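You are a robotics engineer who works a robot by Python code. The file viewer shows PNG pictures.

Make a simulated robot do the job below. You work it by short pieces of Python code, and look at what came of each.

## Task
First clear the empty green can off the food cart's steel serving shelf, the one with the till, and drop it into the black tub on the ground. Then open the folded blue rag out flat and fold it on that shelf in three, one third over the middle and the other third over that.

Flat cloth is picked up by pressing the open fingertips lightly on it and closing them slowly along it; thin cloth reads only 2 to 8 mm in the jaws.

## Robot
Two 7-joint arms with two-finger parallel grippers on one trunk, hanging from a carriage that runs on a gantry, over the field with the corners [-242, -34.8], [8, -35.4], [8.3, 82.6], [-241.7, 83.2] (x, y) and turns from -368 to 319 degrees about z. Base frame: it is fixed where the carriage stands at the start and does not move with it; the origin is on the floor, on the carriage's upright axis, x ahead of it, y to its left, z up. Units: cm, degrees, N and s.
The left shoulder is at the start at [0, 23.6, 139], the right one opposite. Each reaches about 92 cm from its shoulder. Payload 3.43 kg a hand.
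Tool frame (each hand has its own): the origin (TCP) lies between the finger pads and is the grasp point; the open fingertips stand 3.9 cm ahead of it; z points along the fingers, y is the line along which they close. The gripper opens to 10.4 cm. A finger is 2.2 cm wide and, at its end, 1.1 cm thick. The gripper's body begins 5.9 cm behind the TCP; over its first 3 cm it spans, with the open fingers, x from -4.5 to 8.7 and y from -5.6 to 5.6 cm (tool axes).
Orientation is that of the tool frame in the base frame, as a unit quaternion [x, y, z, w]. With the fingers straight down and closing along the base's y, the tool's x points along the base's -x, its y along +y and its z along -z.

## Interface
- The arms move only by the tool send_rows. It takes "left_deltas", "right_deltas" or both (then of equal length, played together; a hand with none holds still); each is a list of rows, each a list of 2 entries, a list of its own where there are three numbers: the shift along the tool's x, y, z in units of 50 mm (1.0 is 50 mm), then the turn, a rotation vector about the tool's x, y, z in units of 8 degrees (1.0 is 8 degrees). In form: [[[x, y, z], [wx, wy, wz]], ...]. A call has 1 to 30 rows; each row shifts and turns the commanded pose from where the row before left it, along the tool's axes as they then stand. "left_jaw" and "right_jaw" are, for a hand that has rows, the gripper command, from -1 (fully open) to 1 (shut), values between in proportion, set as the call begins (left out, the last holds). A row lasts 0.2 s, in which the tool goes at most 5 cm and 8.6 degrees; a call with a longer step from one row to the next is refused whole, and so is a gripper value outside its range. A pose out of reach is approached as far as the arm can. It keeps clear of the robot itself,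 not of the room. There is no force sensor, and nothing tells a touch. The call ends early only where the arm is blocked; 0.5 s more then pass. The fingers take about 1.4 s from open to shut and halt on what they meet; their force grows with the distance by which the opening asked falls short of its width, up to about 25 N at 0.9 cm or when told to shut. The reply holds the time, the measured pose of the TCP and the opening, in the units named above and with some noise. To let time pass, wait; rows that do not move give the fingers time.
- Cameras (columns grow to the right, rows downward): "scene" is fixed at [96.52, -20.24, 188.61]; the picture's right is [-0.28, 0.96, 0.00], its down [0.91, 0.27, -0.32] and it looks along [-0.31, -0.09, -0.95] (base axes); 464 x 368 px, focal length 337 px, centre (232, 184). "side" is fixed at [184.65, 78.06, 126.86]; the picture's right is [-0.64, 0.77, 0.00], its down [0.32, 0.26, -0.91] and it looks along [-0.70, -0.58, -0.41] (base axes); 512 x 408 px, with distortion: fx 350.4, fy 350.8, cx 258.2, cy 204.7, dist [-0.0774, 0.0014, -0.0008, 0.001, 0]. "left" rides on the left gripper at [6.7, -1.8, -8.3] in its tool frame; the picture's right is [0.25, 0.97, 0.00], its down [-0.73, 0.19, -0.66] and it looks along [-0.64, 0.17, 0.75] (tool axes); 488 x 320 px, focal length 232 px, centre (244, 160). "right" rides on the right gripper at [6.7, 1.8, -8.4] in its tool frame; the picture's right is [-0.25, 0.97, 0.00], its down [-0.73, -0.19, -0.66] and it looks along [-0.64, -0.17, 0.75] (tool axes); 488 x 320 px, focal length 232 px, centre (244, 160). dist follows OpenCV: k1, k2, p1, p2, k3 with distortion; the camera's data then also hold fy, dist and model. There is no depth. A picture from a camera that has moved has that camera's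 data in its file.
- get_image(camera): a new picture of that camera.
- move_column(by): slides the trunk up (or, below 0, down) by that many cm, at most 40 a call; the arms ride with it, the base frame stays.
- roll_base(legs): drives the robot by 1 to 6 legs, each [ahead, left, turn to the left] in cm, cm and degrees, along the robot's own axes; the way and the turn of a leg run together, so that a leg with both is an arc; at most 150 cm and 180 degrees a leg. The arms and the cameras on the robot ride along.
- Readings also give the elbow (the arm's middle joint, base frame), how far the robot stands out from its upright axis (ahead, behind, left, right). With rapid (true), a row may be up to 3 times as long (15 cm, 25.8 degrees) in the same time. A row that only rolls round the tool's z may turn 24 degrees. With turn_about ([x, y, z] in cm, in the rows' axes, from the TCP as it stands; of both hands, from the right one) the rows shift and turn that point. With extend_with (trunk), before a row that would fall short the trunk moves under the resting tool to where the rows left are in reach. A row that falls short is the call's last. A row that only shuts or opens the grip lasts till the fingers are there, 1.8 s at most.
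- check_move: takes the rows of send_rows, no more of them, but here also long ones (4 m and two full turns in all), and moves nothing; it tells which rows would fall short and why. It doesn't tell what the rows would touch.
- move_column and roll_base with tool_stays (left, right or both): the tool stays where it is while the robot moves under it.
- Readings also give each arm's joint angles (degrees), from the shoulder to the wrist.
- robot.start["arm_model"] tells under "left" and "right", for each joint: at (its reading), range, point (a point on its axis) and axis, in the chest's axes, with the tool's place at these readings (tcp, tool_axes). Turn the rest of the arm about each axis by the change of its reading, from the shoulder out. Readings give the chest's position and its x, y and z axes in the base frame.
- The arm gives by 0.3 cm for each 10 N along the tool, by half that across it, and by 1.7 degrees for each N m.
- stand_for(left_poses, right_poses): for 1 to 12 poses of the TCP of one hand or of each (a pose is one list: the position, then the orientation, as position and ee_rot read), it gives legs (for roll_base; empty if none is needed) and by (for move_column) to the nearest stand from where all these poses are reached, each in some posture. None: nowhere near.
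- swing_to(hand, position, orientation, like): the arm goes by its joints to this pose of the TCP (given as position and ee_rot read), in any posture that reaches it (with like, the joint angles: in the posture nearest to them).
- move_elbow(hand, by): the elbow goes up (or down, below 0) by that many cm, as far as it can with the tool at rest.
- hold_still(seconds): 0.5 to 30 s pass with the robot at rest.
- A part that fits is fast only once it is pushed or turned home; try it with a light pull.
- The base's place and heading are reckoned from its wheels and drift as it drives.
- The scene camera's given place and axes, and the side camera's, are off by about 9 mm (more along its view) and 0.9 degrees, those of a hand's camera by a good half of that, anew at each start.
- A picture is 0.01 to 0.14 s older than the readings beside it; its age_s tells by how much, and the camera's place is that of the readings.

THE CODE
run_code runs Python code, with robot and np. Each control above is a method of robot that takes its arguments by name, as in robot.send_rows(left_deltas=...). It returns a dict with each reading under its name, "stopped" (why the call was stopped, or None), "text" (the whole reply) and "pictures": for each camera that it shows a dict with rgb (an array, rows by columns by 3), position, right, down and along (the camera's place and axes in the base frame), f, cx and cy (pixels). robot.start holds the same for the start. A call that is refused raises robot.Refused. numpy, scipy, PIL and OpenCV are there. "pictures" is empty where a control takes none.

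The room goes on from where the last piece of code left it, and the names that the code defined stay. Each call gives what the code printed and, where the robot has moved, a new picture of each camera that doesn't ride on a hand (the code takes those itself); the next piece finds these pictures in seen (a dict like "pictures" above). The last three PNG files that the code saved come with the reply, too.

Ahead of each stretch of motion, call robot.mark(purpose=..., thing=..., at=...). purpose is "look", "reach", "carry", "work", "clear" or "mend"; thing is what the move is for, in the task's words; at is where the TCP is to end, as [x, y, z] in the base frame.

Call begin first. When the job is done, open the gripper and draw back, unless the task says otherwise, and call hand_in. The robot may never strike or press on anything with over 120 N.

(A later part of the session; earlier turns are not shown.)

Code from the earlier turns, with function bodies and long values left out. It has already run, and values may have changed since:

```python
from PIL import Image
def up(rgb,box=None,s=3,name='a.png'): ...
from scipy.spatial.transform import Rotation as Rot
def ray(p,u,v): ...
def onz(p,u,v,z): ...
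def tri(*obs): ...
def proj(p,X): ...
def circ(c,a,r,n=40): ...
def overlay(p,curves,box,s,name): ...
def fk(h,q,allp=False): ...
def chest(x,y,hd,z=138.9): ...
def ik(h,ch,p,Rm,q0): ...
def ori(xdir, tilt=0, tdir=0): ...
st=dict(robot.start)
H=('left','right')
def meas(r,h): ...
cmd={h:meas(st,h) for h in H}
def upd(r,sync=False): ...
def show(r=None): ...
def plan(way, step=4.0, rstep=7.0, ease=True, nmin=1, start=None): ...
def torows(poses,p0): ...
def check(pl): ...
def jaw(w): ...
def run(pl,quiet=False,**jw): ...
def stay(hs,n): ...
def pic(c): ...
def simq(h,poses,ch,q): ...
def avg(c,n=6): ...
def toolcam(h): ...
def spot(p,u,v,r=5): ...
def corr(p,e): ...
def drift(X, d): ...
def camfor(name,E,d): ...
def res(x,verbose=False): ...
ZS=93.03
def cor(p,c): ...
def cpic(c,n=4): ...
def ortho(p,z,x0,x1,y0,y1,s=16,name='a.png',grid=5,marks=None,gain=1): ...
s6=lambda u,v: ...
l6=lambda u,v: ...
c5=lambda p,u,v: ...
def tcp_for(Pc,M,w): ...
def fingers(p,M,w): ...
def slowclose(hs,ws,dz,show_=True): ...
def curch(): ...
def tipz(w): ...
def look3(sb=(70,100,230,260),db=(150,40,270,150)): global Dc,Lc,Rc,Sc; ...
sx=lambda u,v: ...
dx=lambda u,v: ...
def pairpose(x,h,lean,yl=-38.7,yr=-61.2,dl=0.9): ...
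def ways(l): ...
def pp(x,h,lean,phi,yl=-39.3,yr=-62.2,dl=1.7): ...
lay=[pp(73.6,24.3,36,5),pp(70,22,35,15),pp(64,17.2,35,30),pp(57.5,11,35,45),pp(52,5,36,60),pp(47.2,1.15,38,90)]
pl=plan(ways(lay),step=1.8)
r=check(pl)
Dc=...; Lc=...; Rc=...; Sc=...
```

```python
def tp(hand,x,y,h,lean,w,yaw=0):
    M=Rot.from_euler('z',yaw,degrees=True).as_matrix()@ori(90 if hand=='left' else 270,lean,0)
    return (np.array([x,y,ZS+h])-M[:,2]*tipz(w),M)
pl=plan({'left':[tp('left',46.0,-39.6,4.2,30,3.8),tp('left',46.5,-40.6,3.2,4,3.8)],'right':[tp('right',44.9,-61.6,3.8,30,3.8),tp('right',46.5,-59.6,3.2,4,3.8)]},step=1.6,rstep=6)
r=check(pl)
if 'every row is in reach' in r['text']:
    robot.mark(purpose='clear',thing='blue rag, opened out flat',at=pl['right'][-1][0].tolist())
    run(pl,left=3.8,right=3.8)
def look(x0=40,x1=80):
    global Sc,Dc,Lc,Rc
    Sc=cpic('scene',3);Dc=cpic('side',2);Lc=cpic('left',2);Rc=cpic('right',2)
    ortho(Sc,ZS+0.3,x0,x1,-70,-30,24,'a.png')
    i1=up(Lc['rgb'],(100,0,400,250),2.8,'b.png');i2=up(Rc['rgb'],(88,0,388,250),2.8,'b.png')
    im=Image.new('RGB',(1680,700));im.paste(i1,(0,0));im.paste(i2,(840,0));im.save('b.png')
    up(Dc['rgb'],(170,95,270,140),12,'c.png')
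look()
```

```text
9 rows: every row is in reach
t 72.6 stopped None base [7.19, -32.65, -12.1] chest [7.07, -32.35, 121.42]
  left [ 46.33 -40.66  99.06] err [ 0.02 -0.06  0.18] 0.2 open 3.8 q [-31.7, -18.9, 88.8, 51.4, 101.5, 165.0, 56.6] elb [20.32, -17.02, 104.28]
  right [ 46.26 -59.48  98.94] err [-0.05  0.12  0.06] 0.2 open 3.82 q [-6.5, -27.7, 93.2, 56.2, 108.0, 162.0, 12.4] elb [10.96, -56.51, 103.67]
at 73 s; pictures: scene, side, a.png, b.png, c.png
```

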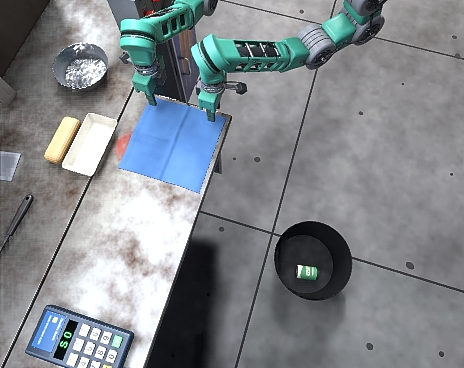

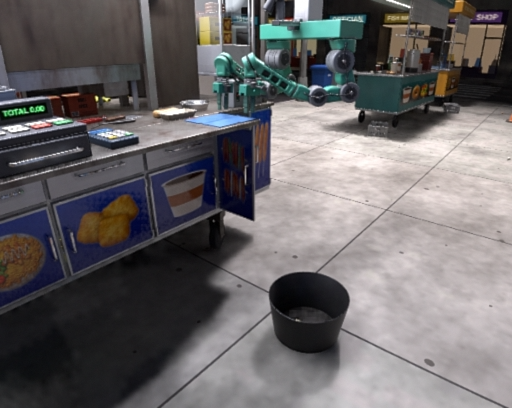

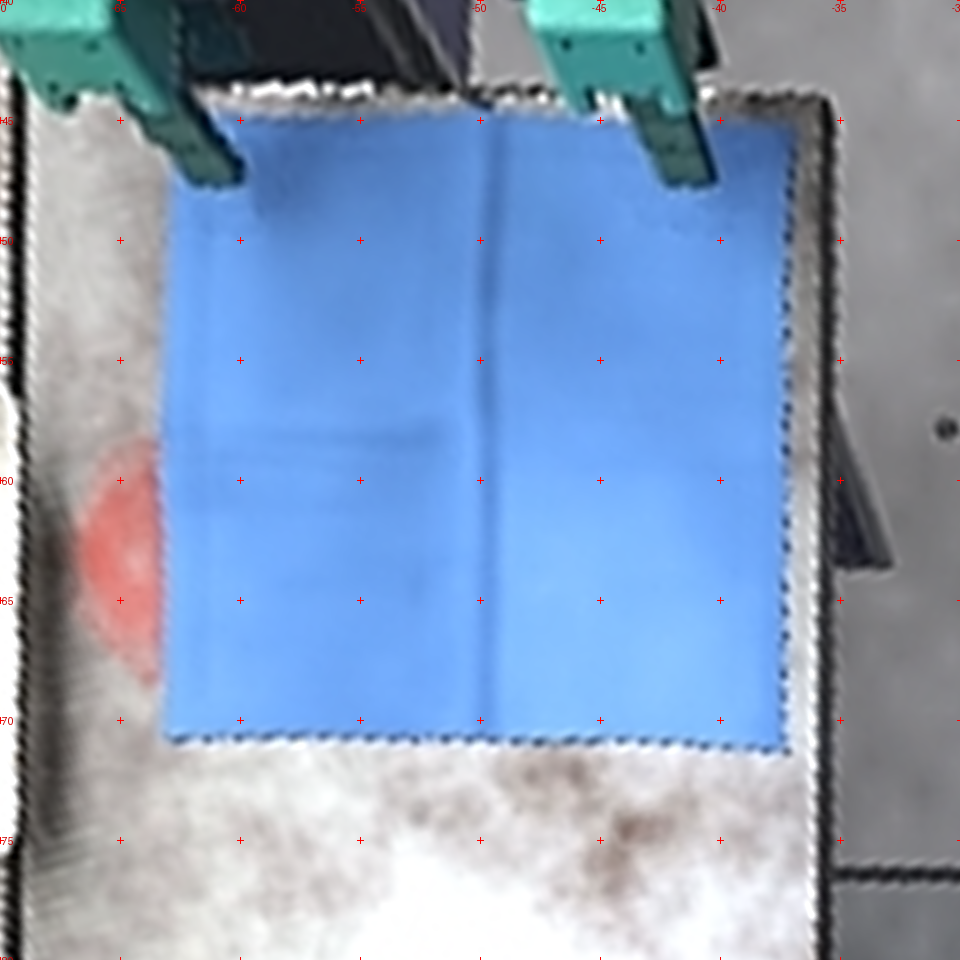

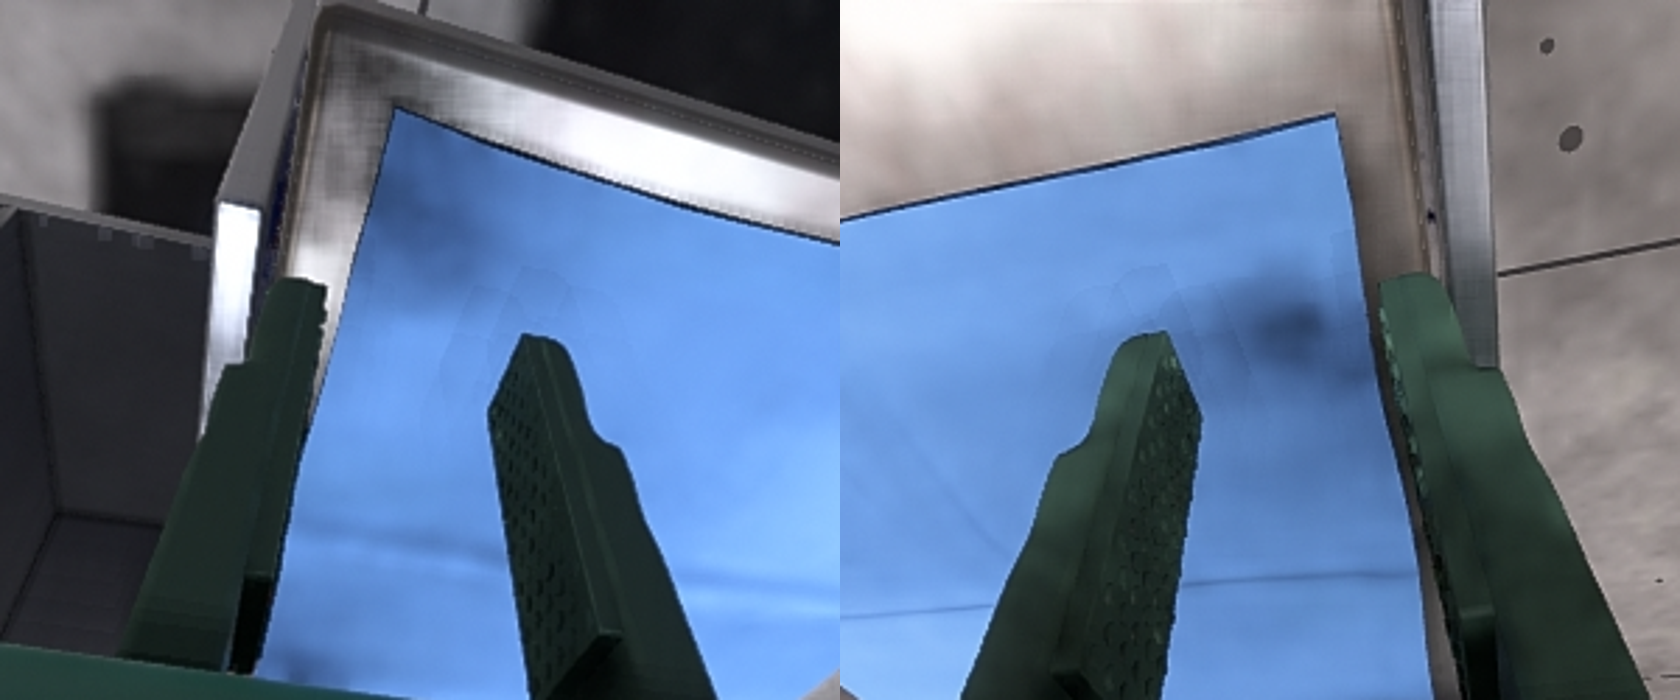

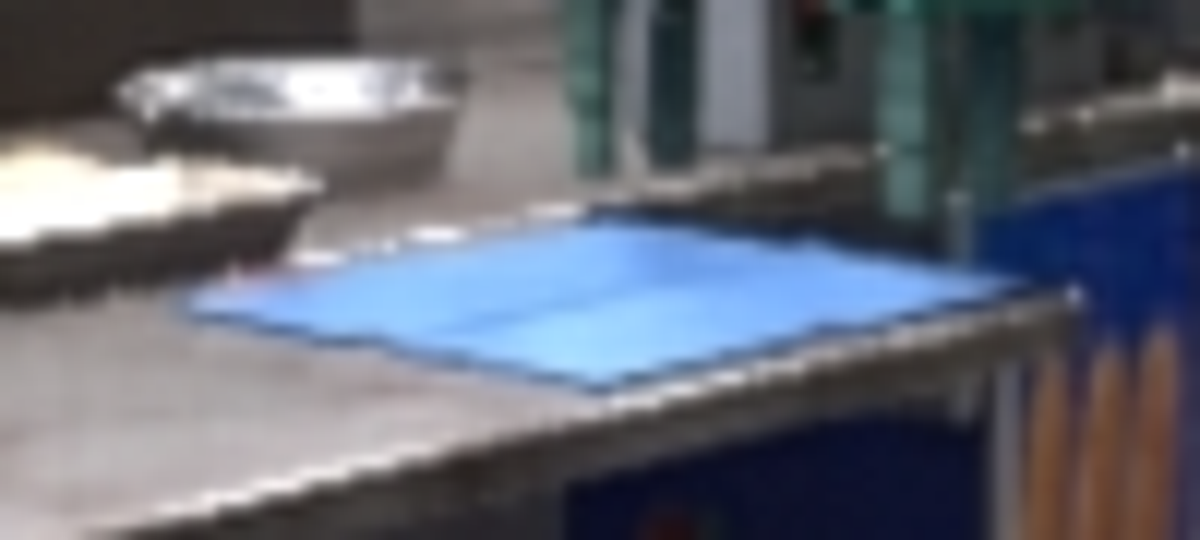

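```python
r=robot.hold_still(seconds=1.5);upd(r)
Sc=cpic('scene',4);Lc=cpic('left',3);Rc=cpic('right',3);Sflat=Sc
i1=ortho(Lc,ZS+0.3,42,54,-48,-35,50,None,1);i2=ortho(Rc,ZS+0.3,42,54,-65,-52,50,None,1)
im=Image.new('RGB',(1300,600));im.paste(i2,(0,0));im.paste(i1,(650,0));im.save('a.png')
def bluemask(p,z,x0,x1,y0,y1,s=10):
    a=np.asarray(ortho(p,z,x0,x1,y0,y1,s,None,0)).astype(float);return (a[...,2]-a[...,0])
def edges(p,z,ys,x0=42,x1=76):
    m=bluemask(p,z,x0,x1,-66,-34)
    for y in ys:
        c=m[:,int((y+66)*10)-3:int((y+66)*10)+3].mean(1)>55
        if c.any(): i=np.where(c)[0];print(y,round(x0+i[0]/10,2),round(x0+(i[-1]+1)/10,2),end=' | ')
    print()
edges(Sc,ZS+0.3,[-62,-59.6,-56,-53,-50,-47,-44,-40.6,-38]);edges(Lc,ZS+0.3,[-44,-42,-40.6,-39,-38]);edges(Rc,ZS+0.3,[-62,-61,-59.6,-58,-56])
```

```text
-62 47.1 70.8 | -59.6 44.8 70.8 | -56 44.9 70.8 | -53 44.8 70.9 | -50 44.5 70.9 | -47 42.0 70.9 | -44 42.0 70.9 | -40.6 45.5 71.1 | -38 45.3 71.4 | 
-44 45.1 71.1 | -42 45.2 70.4 | -40.6 45.2 68.6 | -39 45.3 66.7 | -38 45.4 65.4 | 
-62 45.1 64.9 | -61 45.1 66.2 | -59.6 45.1 67.8 | -58 45.2 69.9 | -56 45.2 71.3 |
at 74 s; pictures: scene, side, a.png
```

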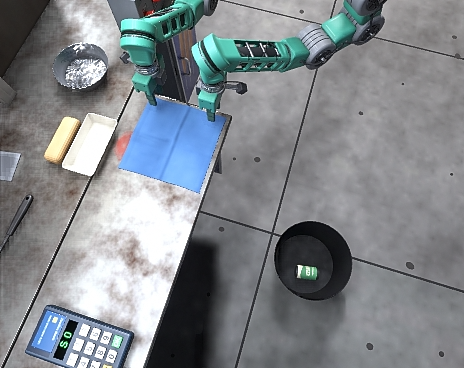

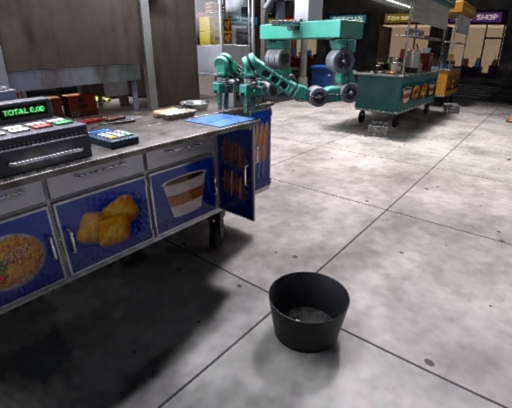

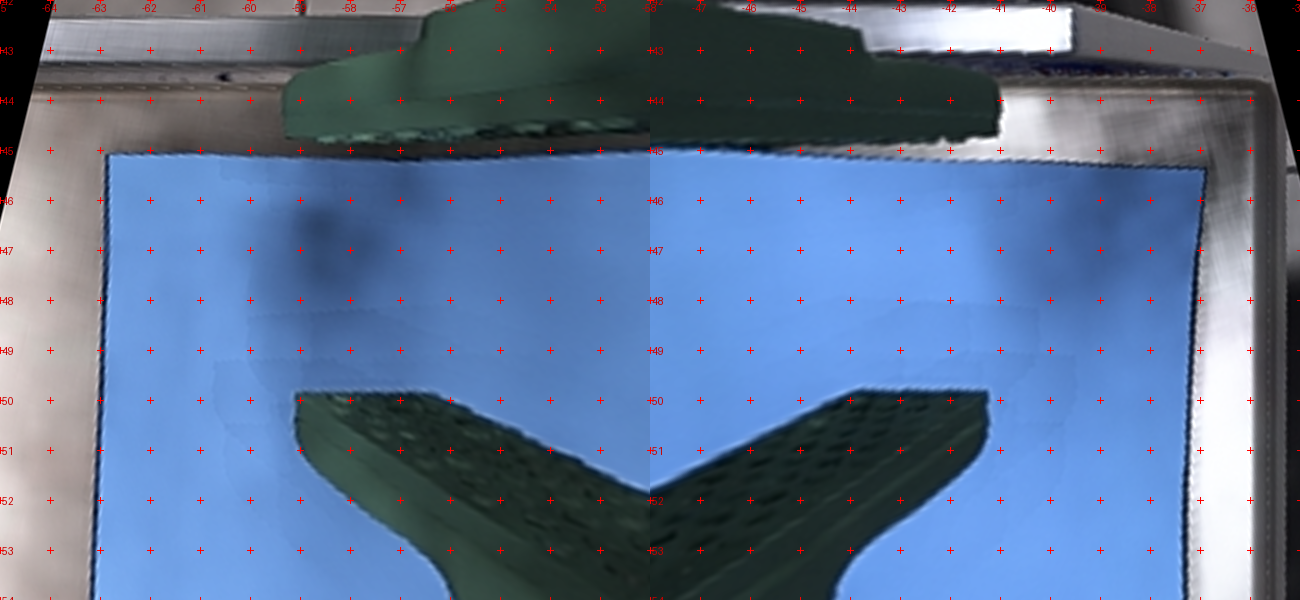

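```python
pl=plan({'left':[tp('left',46.6,-40.6,-0.05,3,3.8)],'right':[tp('right',46.55,-59.6,-0.05,3,3.8)]},step=1.1)
r=check(pl)
if 'every row is in reach' in r['text']:
    robot.mark(purpose='reach',thing='near edge of the blue rag',at=pl['right'][-1][0].tolist())
    run(pl)
def hands(name='b.png',box=(160,40,330,190),s=4.8):
    global Lc,Rc
    Lc=cpic('left',1);Rc=cpic('right',1)
    i1=up(Lc['rgb'],box,s,name);i2=up(Rc['rgb'],(488-box[2],box[1],488-box[0],box[3]),s,name)
    im=Image.new('RGB',(i1.width*2,i1.height));im.paste(i1,(0,0));im.paste(i2,(i1.width,0));im.save(name)
hands()
```

```text
3 rows: every row is in reach
t 75.1 stopped None base [7.19, -32.65, -12.1] chest [7.02, -32.35, 121.1]
  left [ 46.4  -40.62  95.93] err [-0.06 -0.02  0.3 ] 0.5 open 3.78 q [-31.3, -19.2, 83.5, 54.8, 108.5, 158.4, 62.8] elb [19.9, -17.06, 102.13]
  right [ 46.44 -59.57  95.94] err [0.03 0.03 0.31] 0.4 open 3.78 q [-6.7, -26.2, 85.9, 60.3, 110.9, 158.6, 15.5] elb [11.42, -56.37, 101.47]
at 75 s; pictures: scene, side, b.png
```

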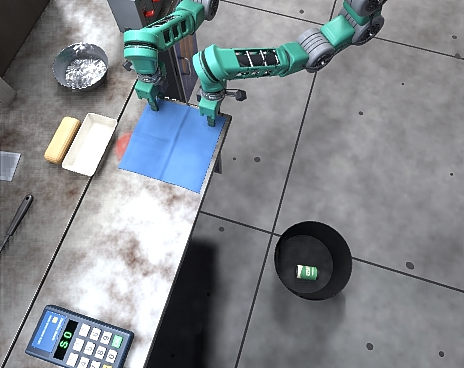

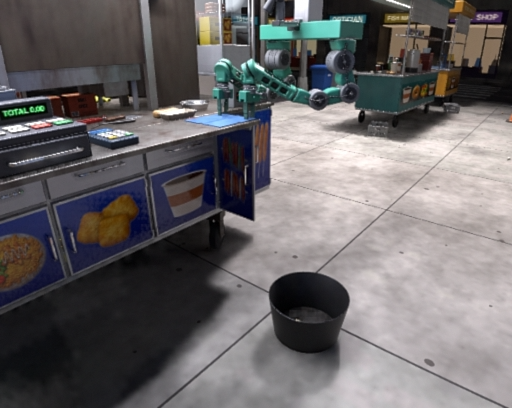

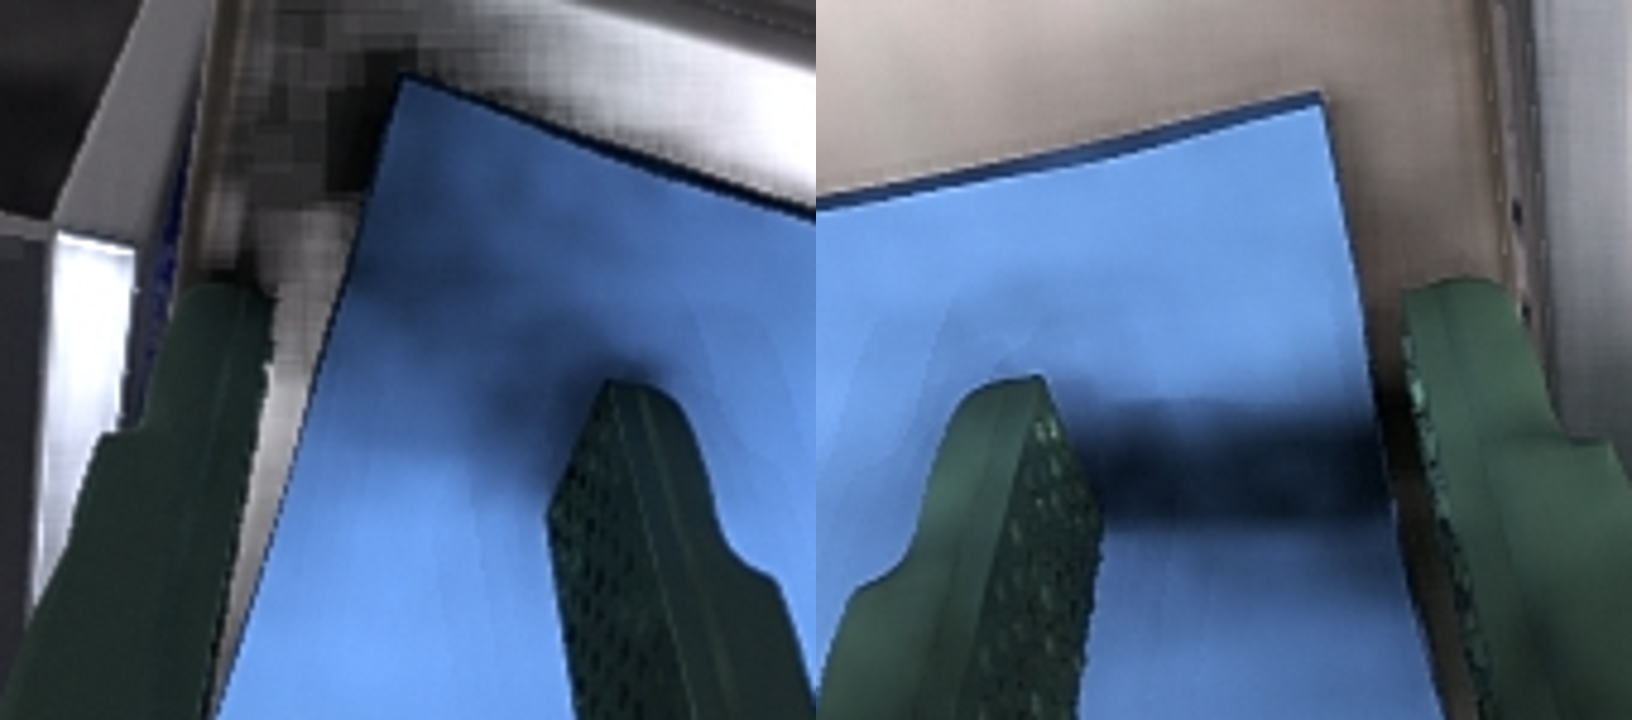

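```python
def lean_of(M): return np.degrees(np.arctan2(M[0,2],-M[2,2])),np.degrees(np.arctan2(M[1,2],-M[2,2]))
for h,c in(('left',Lc),('right',Rc)):
    p,M=meas(st,h);print(h,lean_of(M),[f[:4,2]-ZS for f in fingers(p,M,3.78)])
    print('  rot err',np.degrees(Rot.from_matrix(M@cmd[h][1].T).as_rotvec()))
```

```text
left (np.float64(3.3235725319856515), np.float64(-0.2505630361342819)) [array([0.36, 0.37, 0.43, 0.43]), array([0.14, 0.15, 0.09, 0.08])]
  rot err [-0.24 -0.32 -0.25]
right (np.float64(3.4027160081419594), np.float64(-0.16222442965614425)) [array([0.16, 0.15, 0.09, 0.09]), array([0.38, 0.38, 0.44, 0.45])]
  rot err [-0.16 -0.4  -0.  ]
at 75 s; pictures: none, as the robot has not moved
```

```python
def padpose(hand,x,y,h,lean,w,side):
    # side=+1: the pad edge of the far (+x) finger is at x,y,h; side=-1: that of the near finger
    M=ori(90 if hand=='left' else 270,lean,0);u=M[:,1]*np.sign(M[0,1])
    return (np.array([x,y,ZS+h])-M[:,2]*tipz(w)-side*u*w/2,M)
robot.mark(purpose='work',thing='pinch the near edge of the blue rag',at=[48.2,-59.6,95.3])
for w,ln in((2.8,4),(1.8,6)):
    pl={'left':[padpose('left',48.5,-40.6,0.12,ln,w,1)],'right':[padpose('right',48.45,-59.6,0.12,ln,w,1)]}
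    r=run(pl,quiet=True,left=w,right=w)
    print(w,[(r[h+'_opening'],meas(r,h)[0]-cmd[h][0]) for h in H],r['time_s'])
hands()
```

```text
2.8 [(2.73, array([ 0.08, -0.18,  0.35])), (2.77, array([0.06, 0.08, 0.21]))] 76.2
1.8 [(1.72, array([ 0.04, -0.03,  0.36])), (1.72, array([0.1 , 0.06, 0.21]))] 77.0
at 77 s; pictures: scene, side, b.png
```

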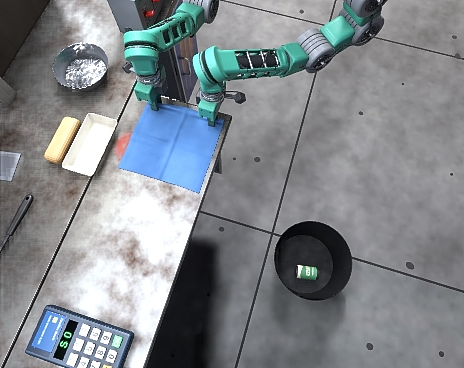

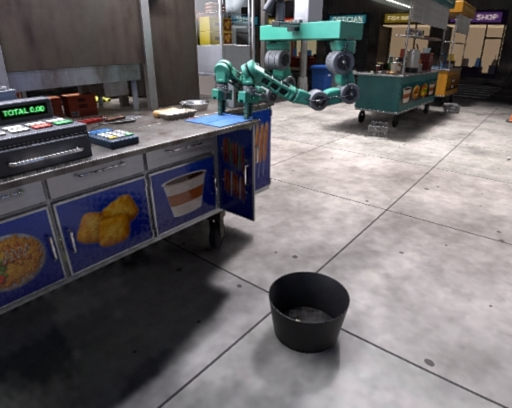

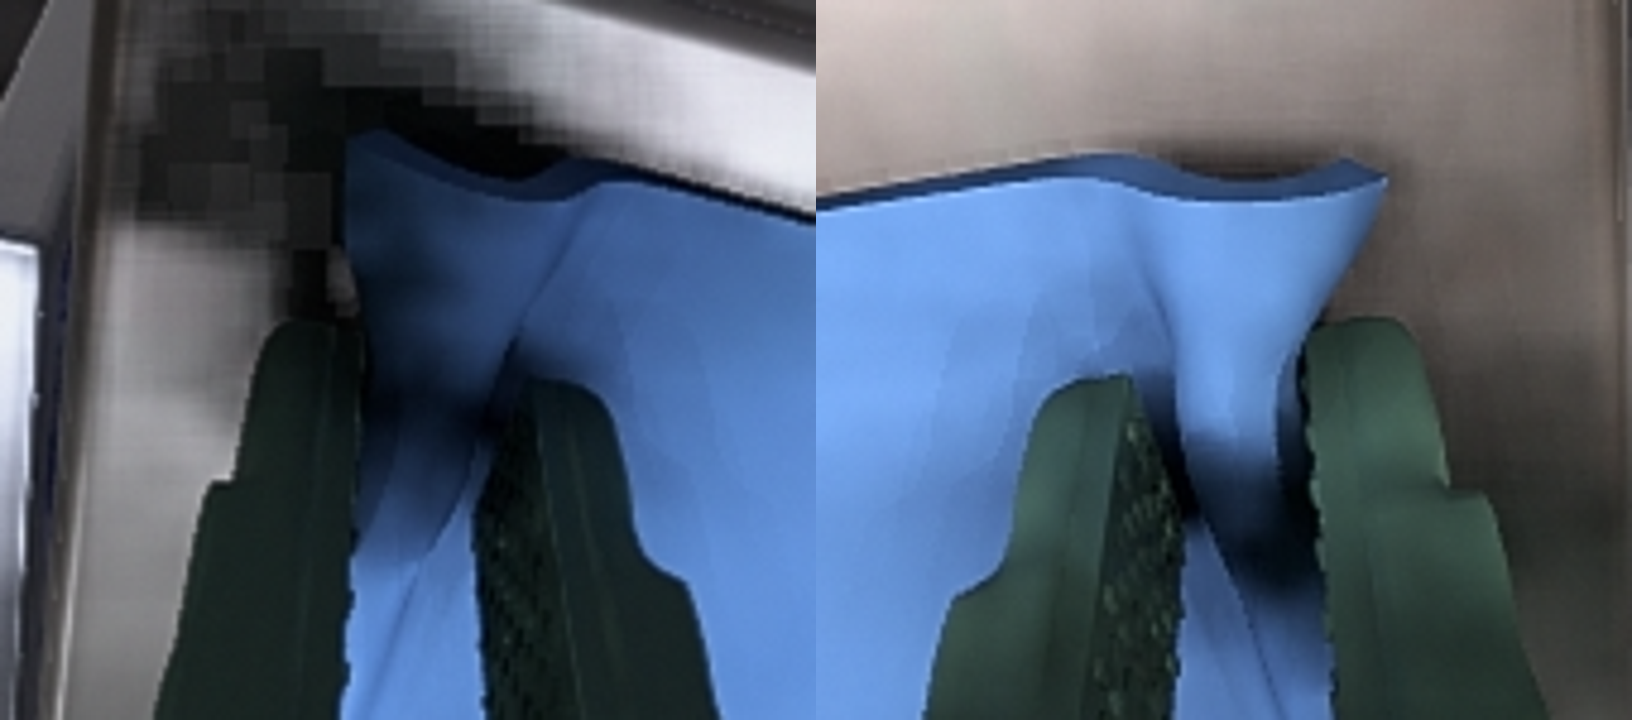

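```python
pl={'left':[padpose('left',48.5,-40.6,0.25,7,0.6,1)],'right':[padpose('right',48.45,-59.6,0.2,7,0.6,1)]}
r=run(pl,quiet=True,left=0,right=0)
show()
hands()
Sc=cpic('scene',3);ortho(Sc,ZS+0.3,40,80,-70,-30,22,'a.png');edges(Sc,ZS+0.3,[-62,-59.6,-56,-53,-50,-47,-44,-40.6,-38])
```

```text
t 78.4 stopped None base [7.2, -32.65, -12.1] chest [7.08, -32.39, 120.8]
  left [ 48.05 -40.67  95.41] err [ 0.1  -0.07  0.12] 0.4 open 0.47 q [-31.0, -18.7, 82.5, 55.0, 112.7, 150.7, 68.3] elb [20.02, -16.66, 102.02]
  right [ 48.08 -59.57  95.39] err [0.18 0.03 0.15] 0.3 open 0.67 q [-6.4, -23.0, 79.8, 64.6, 117.6, 151.9, 21.3] elb [11.29, -56.41, 100.23]
-62 46.8 71.0 | -59.6 49.4 70.9 | -56 46.9 70.8 | -53 46.7 70.9 | -50 46.5 70.8 | -47 46.5 70.8 | -44 42.2 70.8 | -40.6 47.0 71.0 | -38 48.0 71.2 |
at 78 s; pictures: scene, side, b.png, a.png
```

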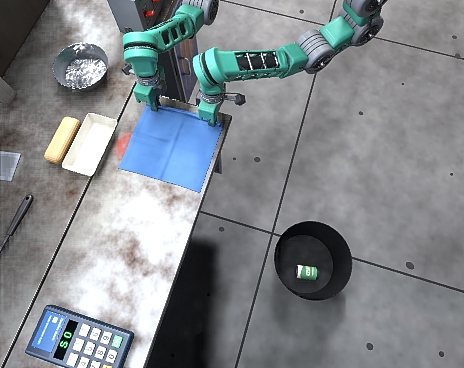

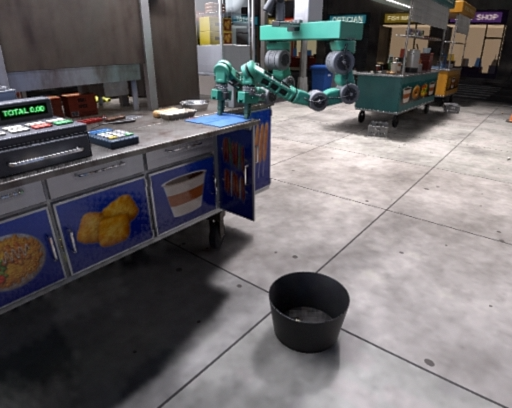

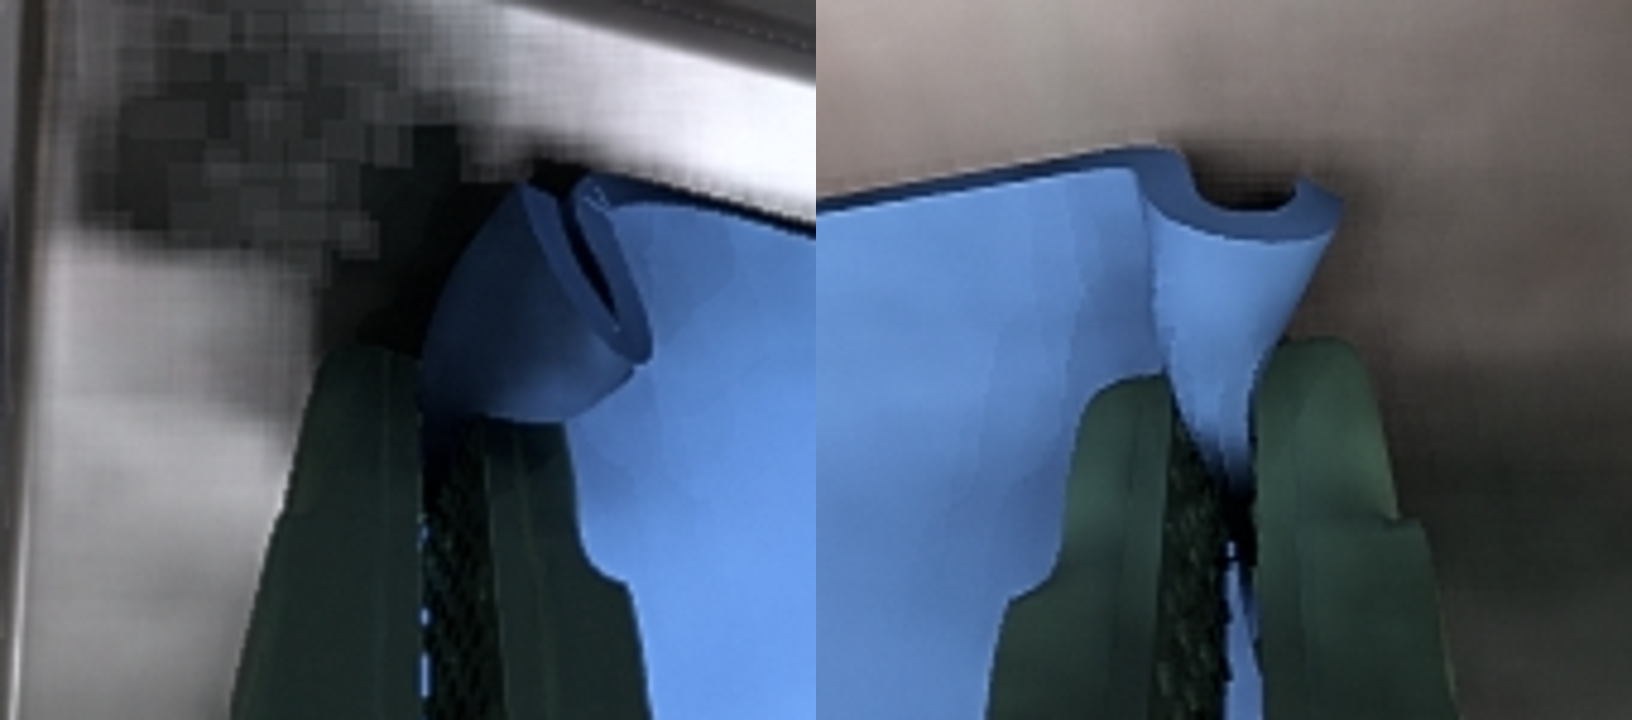

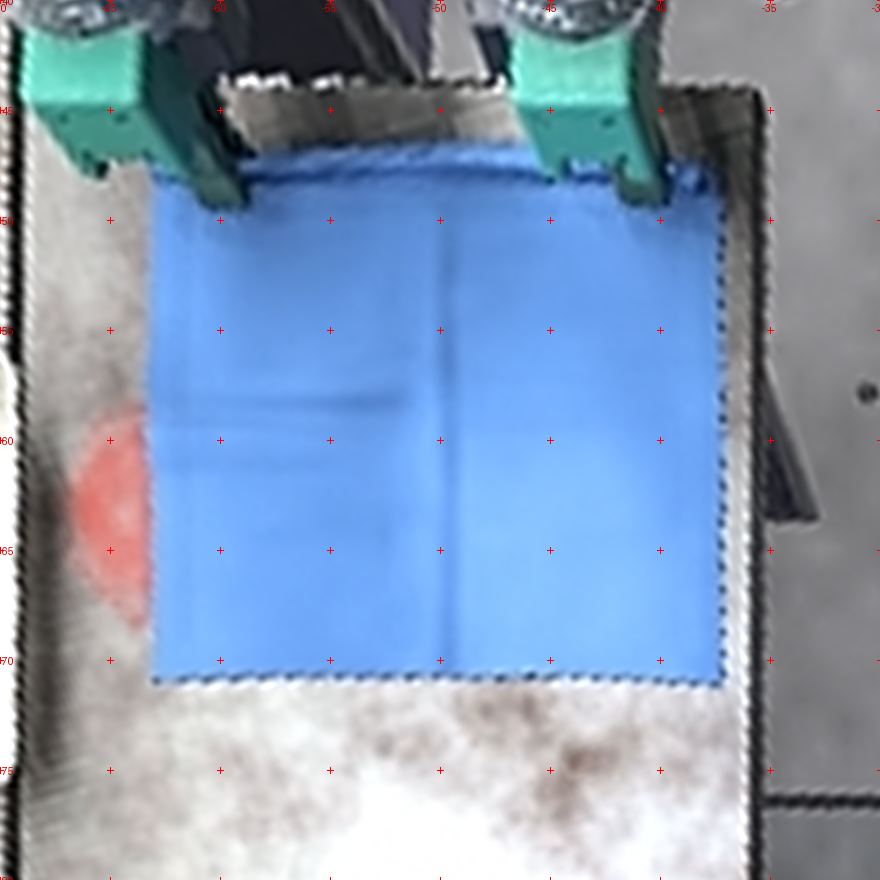

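```python
def pr(x,h,lean,w=0.55,yl=-40.6,yr=-59.6,dl=0.1): return {'left':tp('left',x+dl,yl,h,lean,w),'right':tp('right',x,yr,h,lean,w)}
arc=[pr(49.5,2.3,7),pr(51.6,5,4),pr(54.3,5.8,-3),pr(56.7,4.3,-10),pr(57.5,1.6,-15)]
pl=plan(ways(arc),step=1.2,rstep=3)
r=check(pl)
if 'every row is in reach' in r['text']:
    robot.mark(purpose='work',thing='fold the near third of the blue rag over the middle',at=pl['right'][-1][0].tolist())
    run(pl)
    hands(box=(90,20,330,200),s=3.5)
    Sc=cpic('scene',3);ortho(Sc,ZS+0.5,44,76,-68,-33,28,'a.png');edges(Sc,ZS+0.5,[-62,-59.6,-56,-53,-50,-47,-44,-40.6,-38],x0=46)
    Dc=cpic('side',2);up(Dc['rgb'],(170,95,270,140),12,'c.png')
```

```text
15 rows: every row is in reach
t 82.1 stopped None base [7.2, -32.65, -12.1] chest [7.04, -32.46, 121.57]
  left [ 58.28 -40.67  96.6 ] err [ 0.15 -0.07 -0.02] 0.4 open 0.43 q [-19.3, 26.1, 65.7, 13.4, 116.1, 162.1, 51.6] elb [31.85, -21.41, 111.16]
  right [ 58.28 -59.4   96.7 ] err [0.25 0.2  0.08] 0.3 open 0.38 q [-8.2, 30.5, 63.5, 9.4, 104.4, 164.3, 11.3] elb [26.11, -56.68, 112.4]
-62 60.3 71.0 | -59.6 53.0 70.9 | -56 53.2 70.9 | -53 49.3 70.9 | -50 46.0 70.9 | -47 46.0 70.9 | -44 46.0 70.9 | -40.6 46.5 71.1 | -38 46.3 71.3 |
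at 82 s; pictures: scene, side, b.png, a.png, c.png
```

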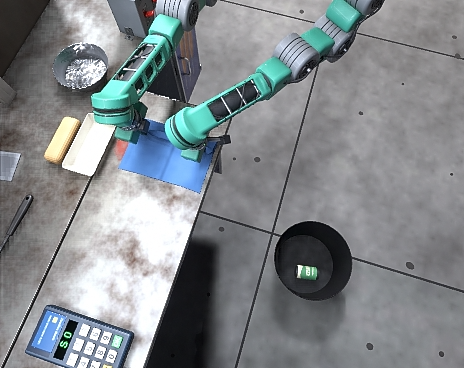

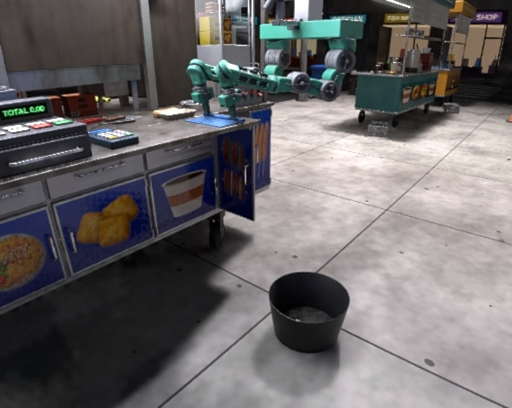

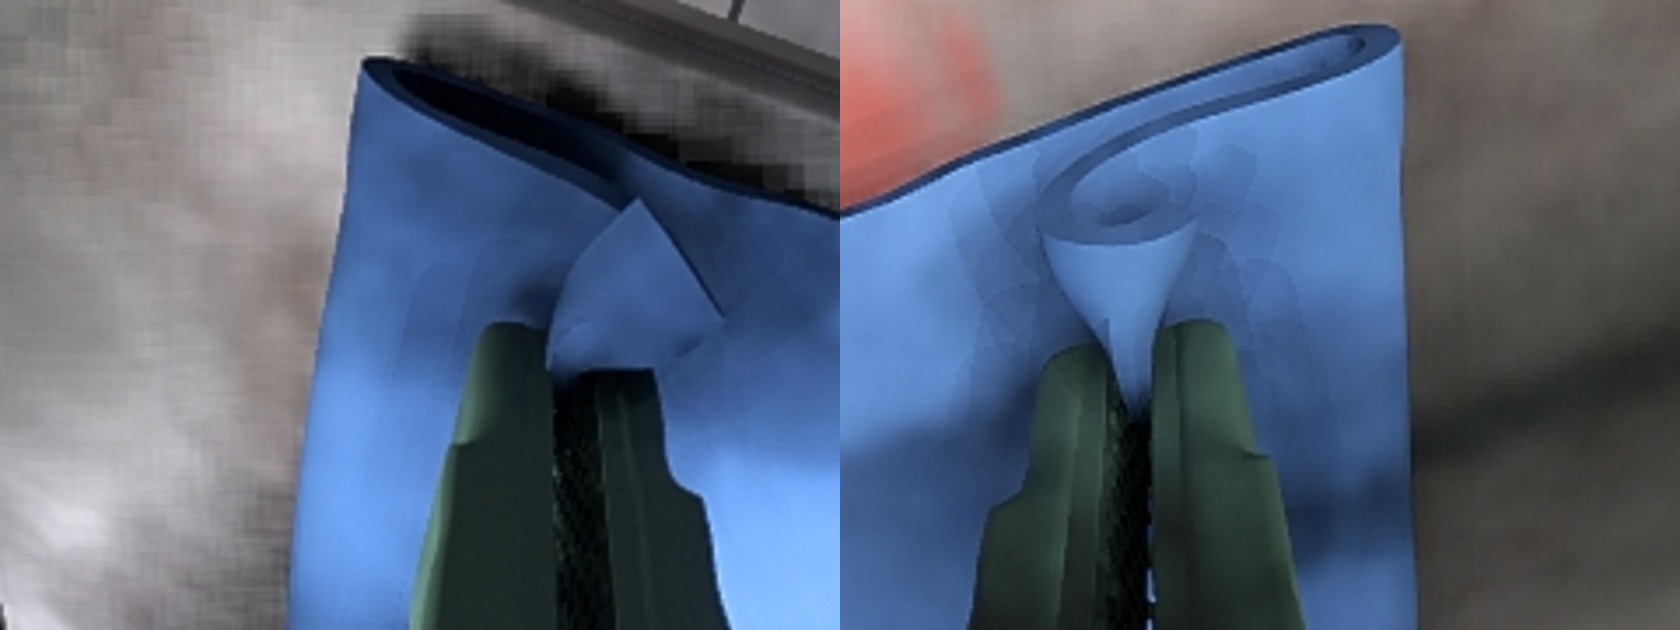

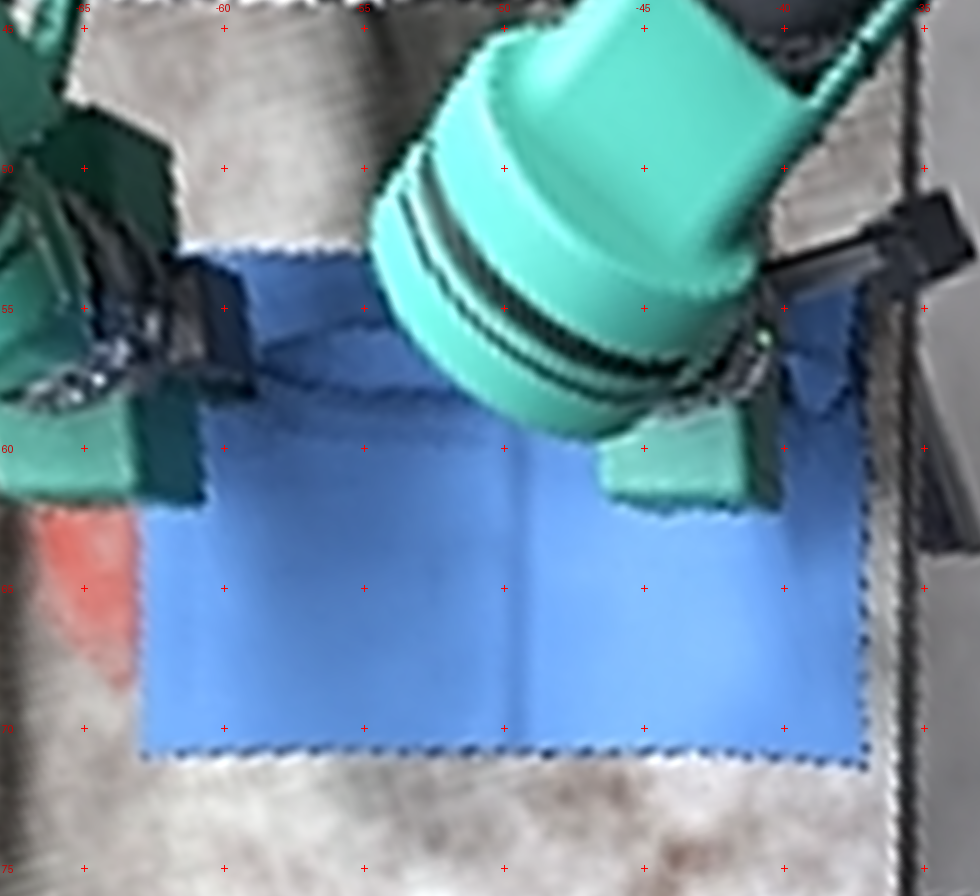

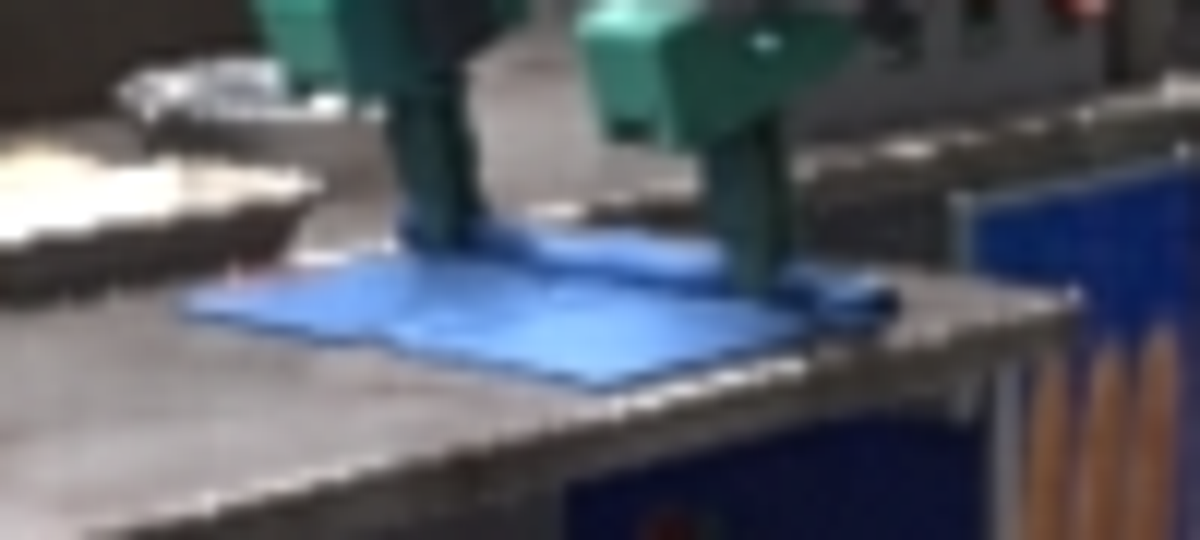

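```python
Lc=cpic('left',3);Rc=cpic('right',3)
edges(Lc,ZS+0.65,[-46,-44,-42,-40.6,-39,-38],x0=48);edges(Rc,ZS+0.65,[-62,-61,-59.6,-58,-56,-54],x0=48)
i1=ortho(Lc,ZS+0.5,50,64,-48,-35,50,None,1);i2=ortho(Rc,ZS+0.5,50,64,-65,-52,50,None,1)
im=Image.new('RGB',(1300,700));im.paste(i2,(0,0));im.paste(i1,(650,0));im.save('a.png')
```

```text
-46 53.3 71.0 | -44 53.3 70.9 | -42 53.5 71.0 | -40.6 53.6 71.1 | -39 53.7 70.9 | -38 53.7 69.9 | 
-62 53.0 68.9 | -61 53.1 69.9 | -59.6 53.1 70.6 | -58 53.2 70.6 | -56 53.2 70.6 | -54 53.6 70.6 |
at 82 s; pictures: a.png
```

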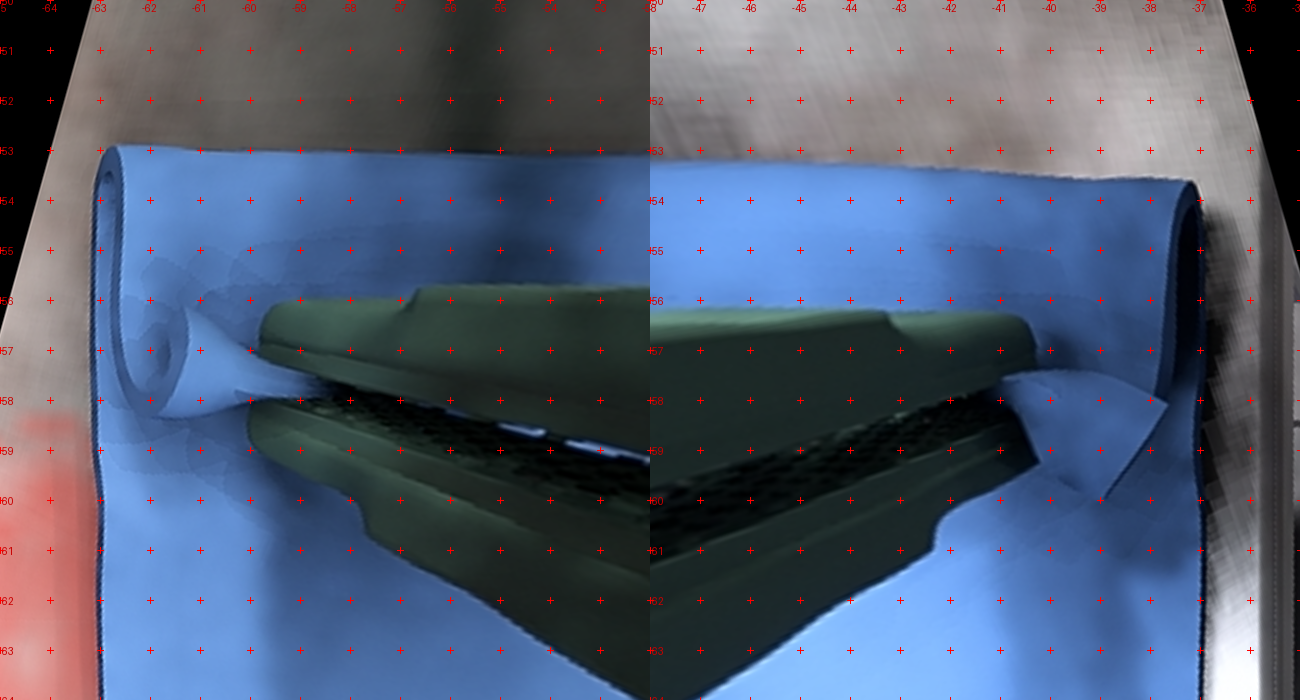

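```python
pl=plan({'left':[tp('left',57.95,-40.55,1.45,-15,0.5)],'right':[tp('right',58.35,-59.75,1.45,-15,0.5)]},step=1.0)
run(pl,quiet=True)
pl=plan({'left':[tp('left',60.2,-40.55,2.0,-9,3.8)],'right':[tp('right',60.6,-59.75,2.0,-9,3.8)]},step=1.0,rstep=3,ease=False)
r=check(pl)
robot.mark(purpose='clear',thing='first fold of the blue rag',at=pl['right'][-1][0].tolist())
run(pl,left=3.8,right=3.8)
hands(box=(90,20,330,200),s=3.5)
Sc=cpic('scene',3);ortho(Sc,ZS+0.5,44,76,-68,-33,28,'a.png')
Dc=cpic('side',2);up(Dc['rgb'],(170,95,270,140),12,'c.png')
```

```text
3 rows: every row is in reach
t 84.0 stopped None base [7.2, -32.65, -12.1] chest [7.06, -32.42, 121.17]
  left [ 60.73 -40.57  97.82] err [ 0.12 -0.02  0.17] 0.3 open 3.78 q [-18.9, 28.1, 61.3, 19.2, 116.8, 157.8, 54.2] elb [32.38, -21.57, 110.47]
  right [ 61.14 -59.53  97.77] err [0.13 0.22 0.12] 0.2 open 3.78 q [-8.1, 34.1, 55.8, 17.1, 112.2, 156.1, 18.8] elb [27.61, -57.01, 111.67]
at 84 s; pictures: scene, side, b.png, a.png, c.png
```

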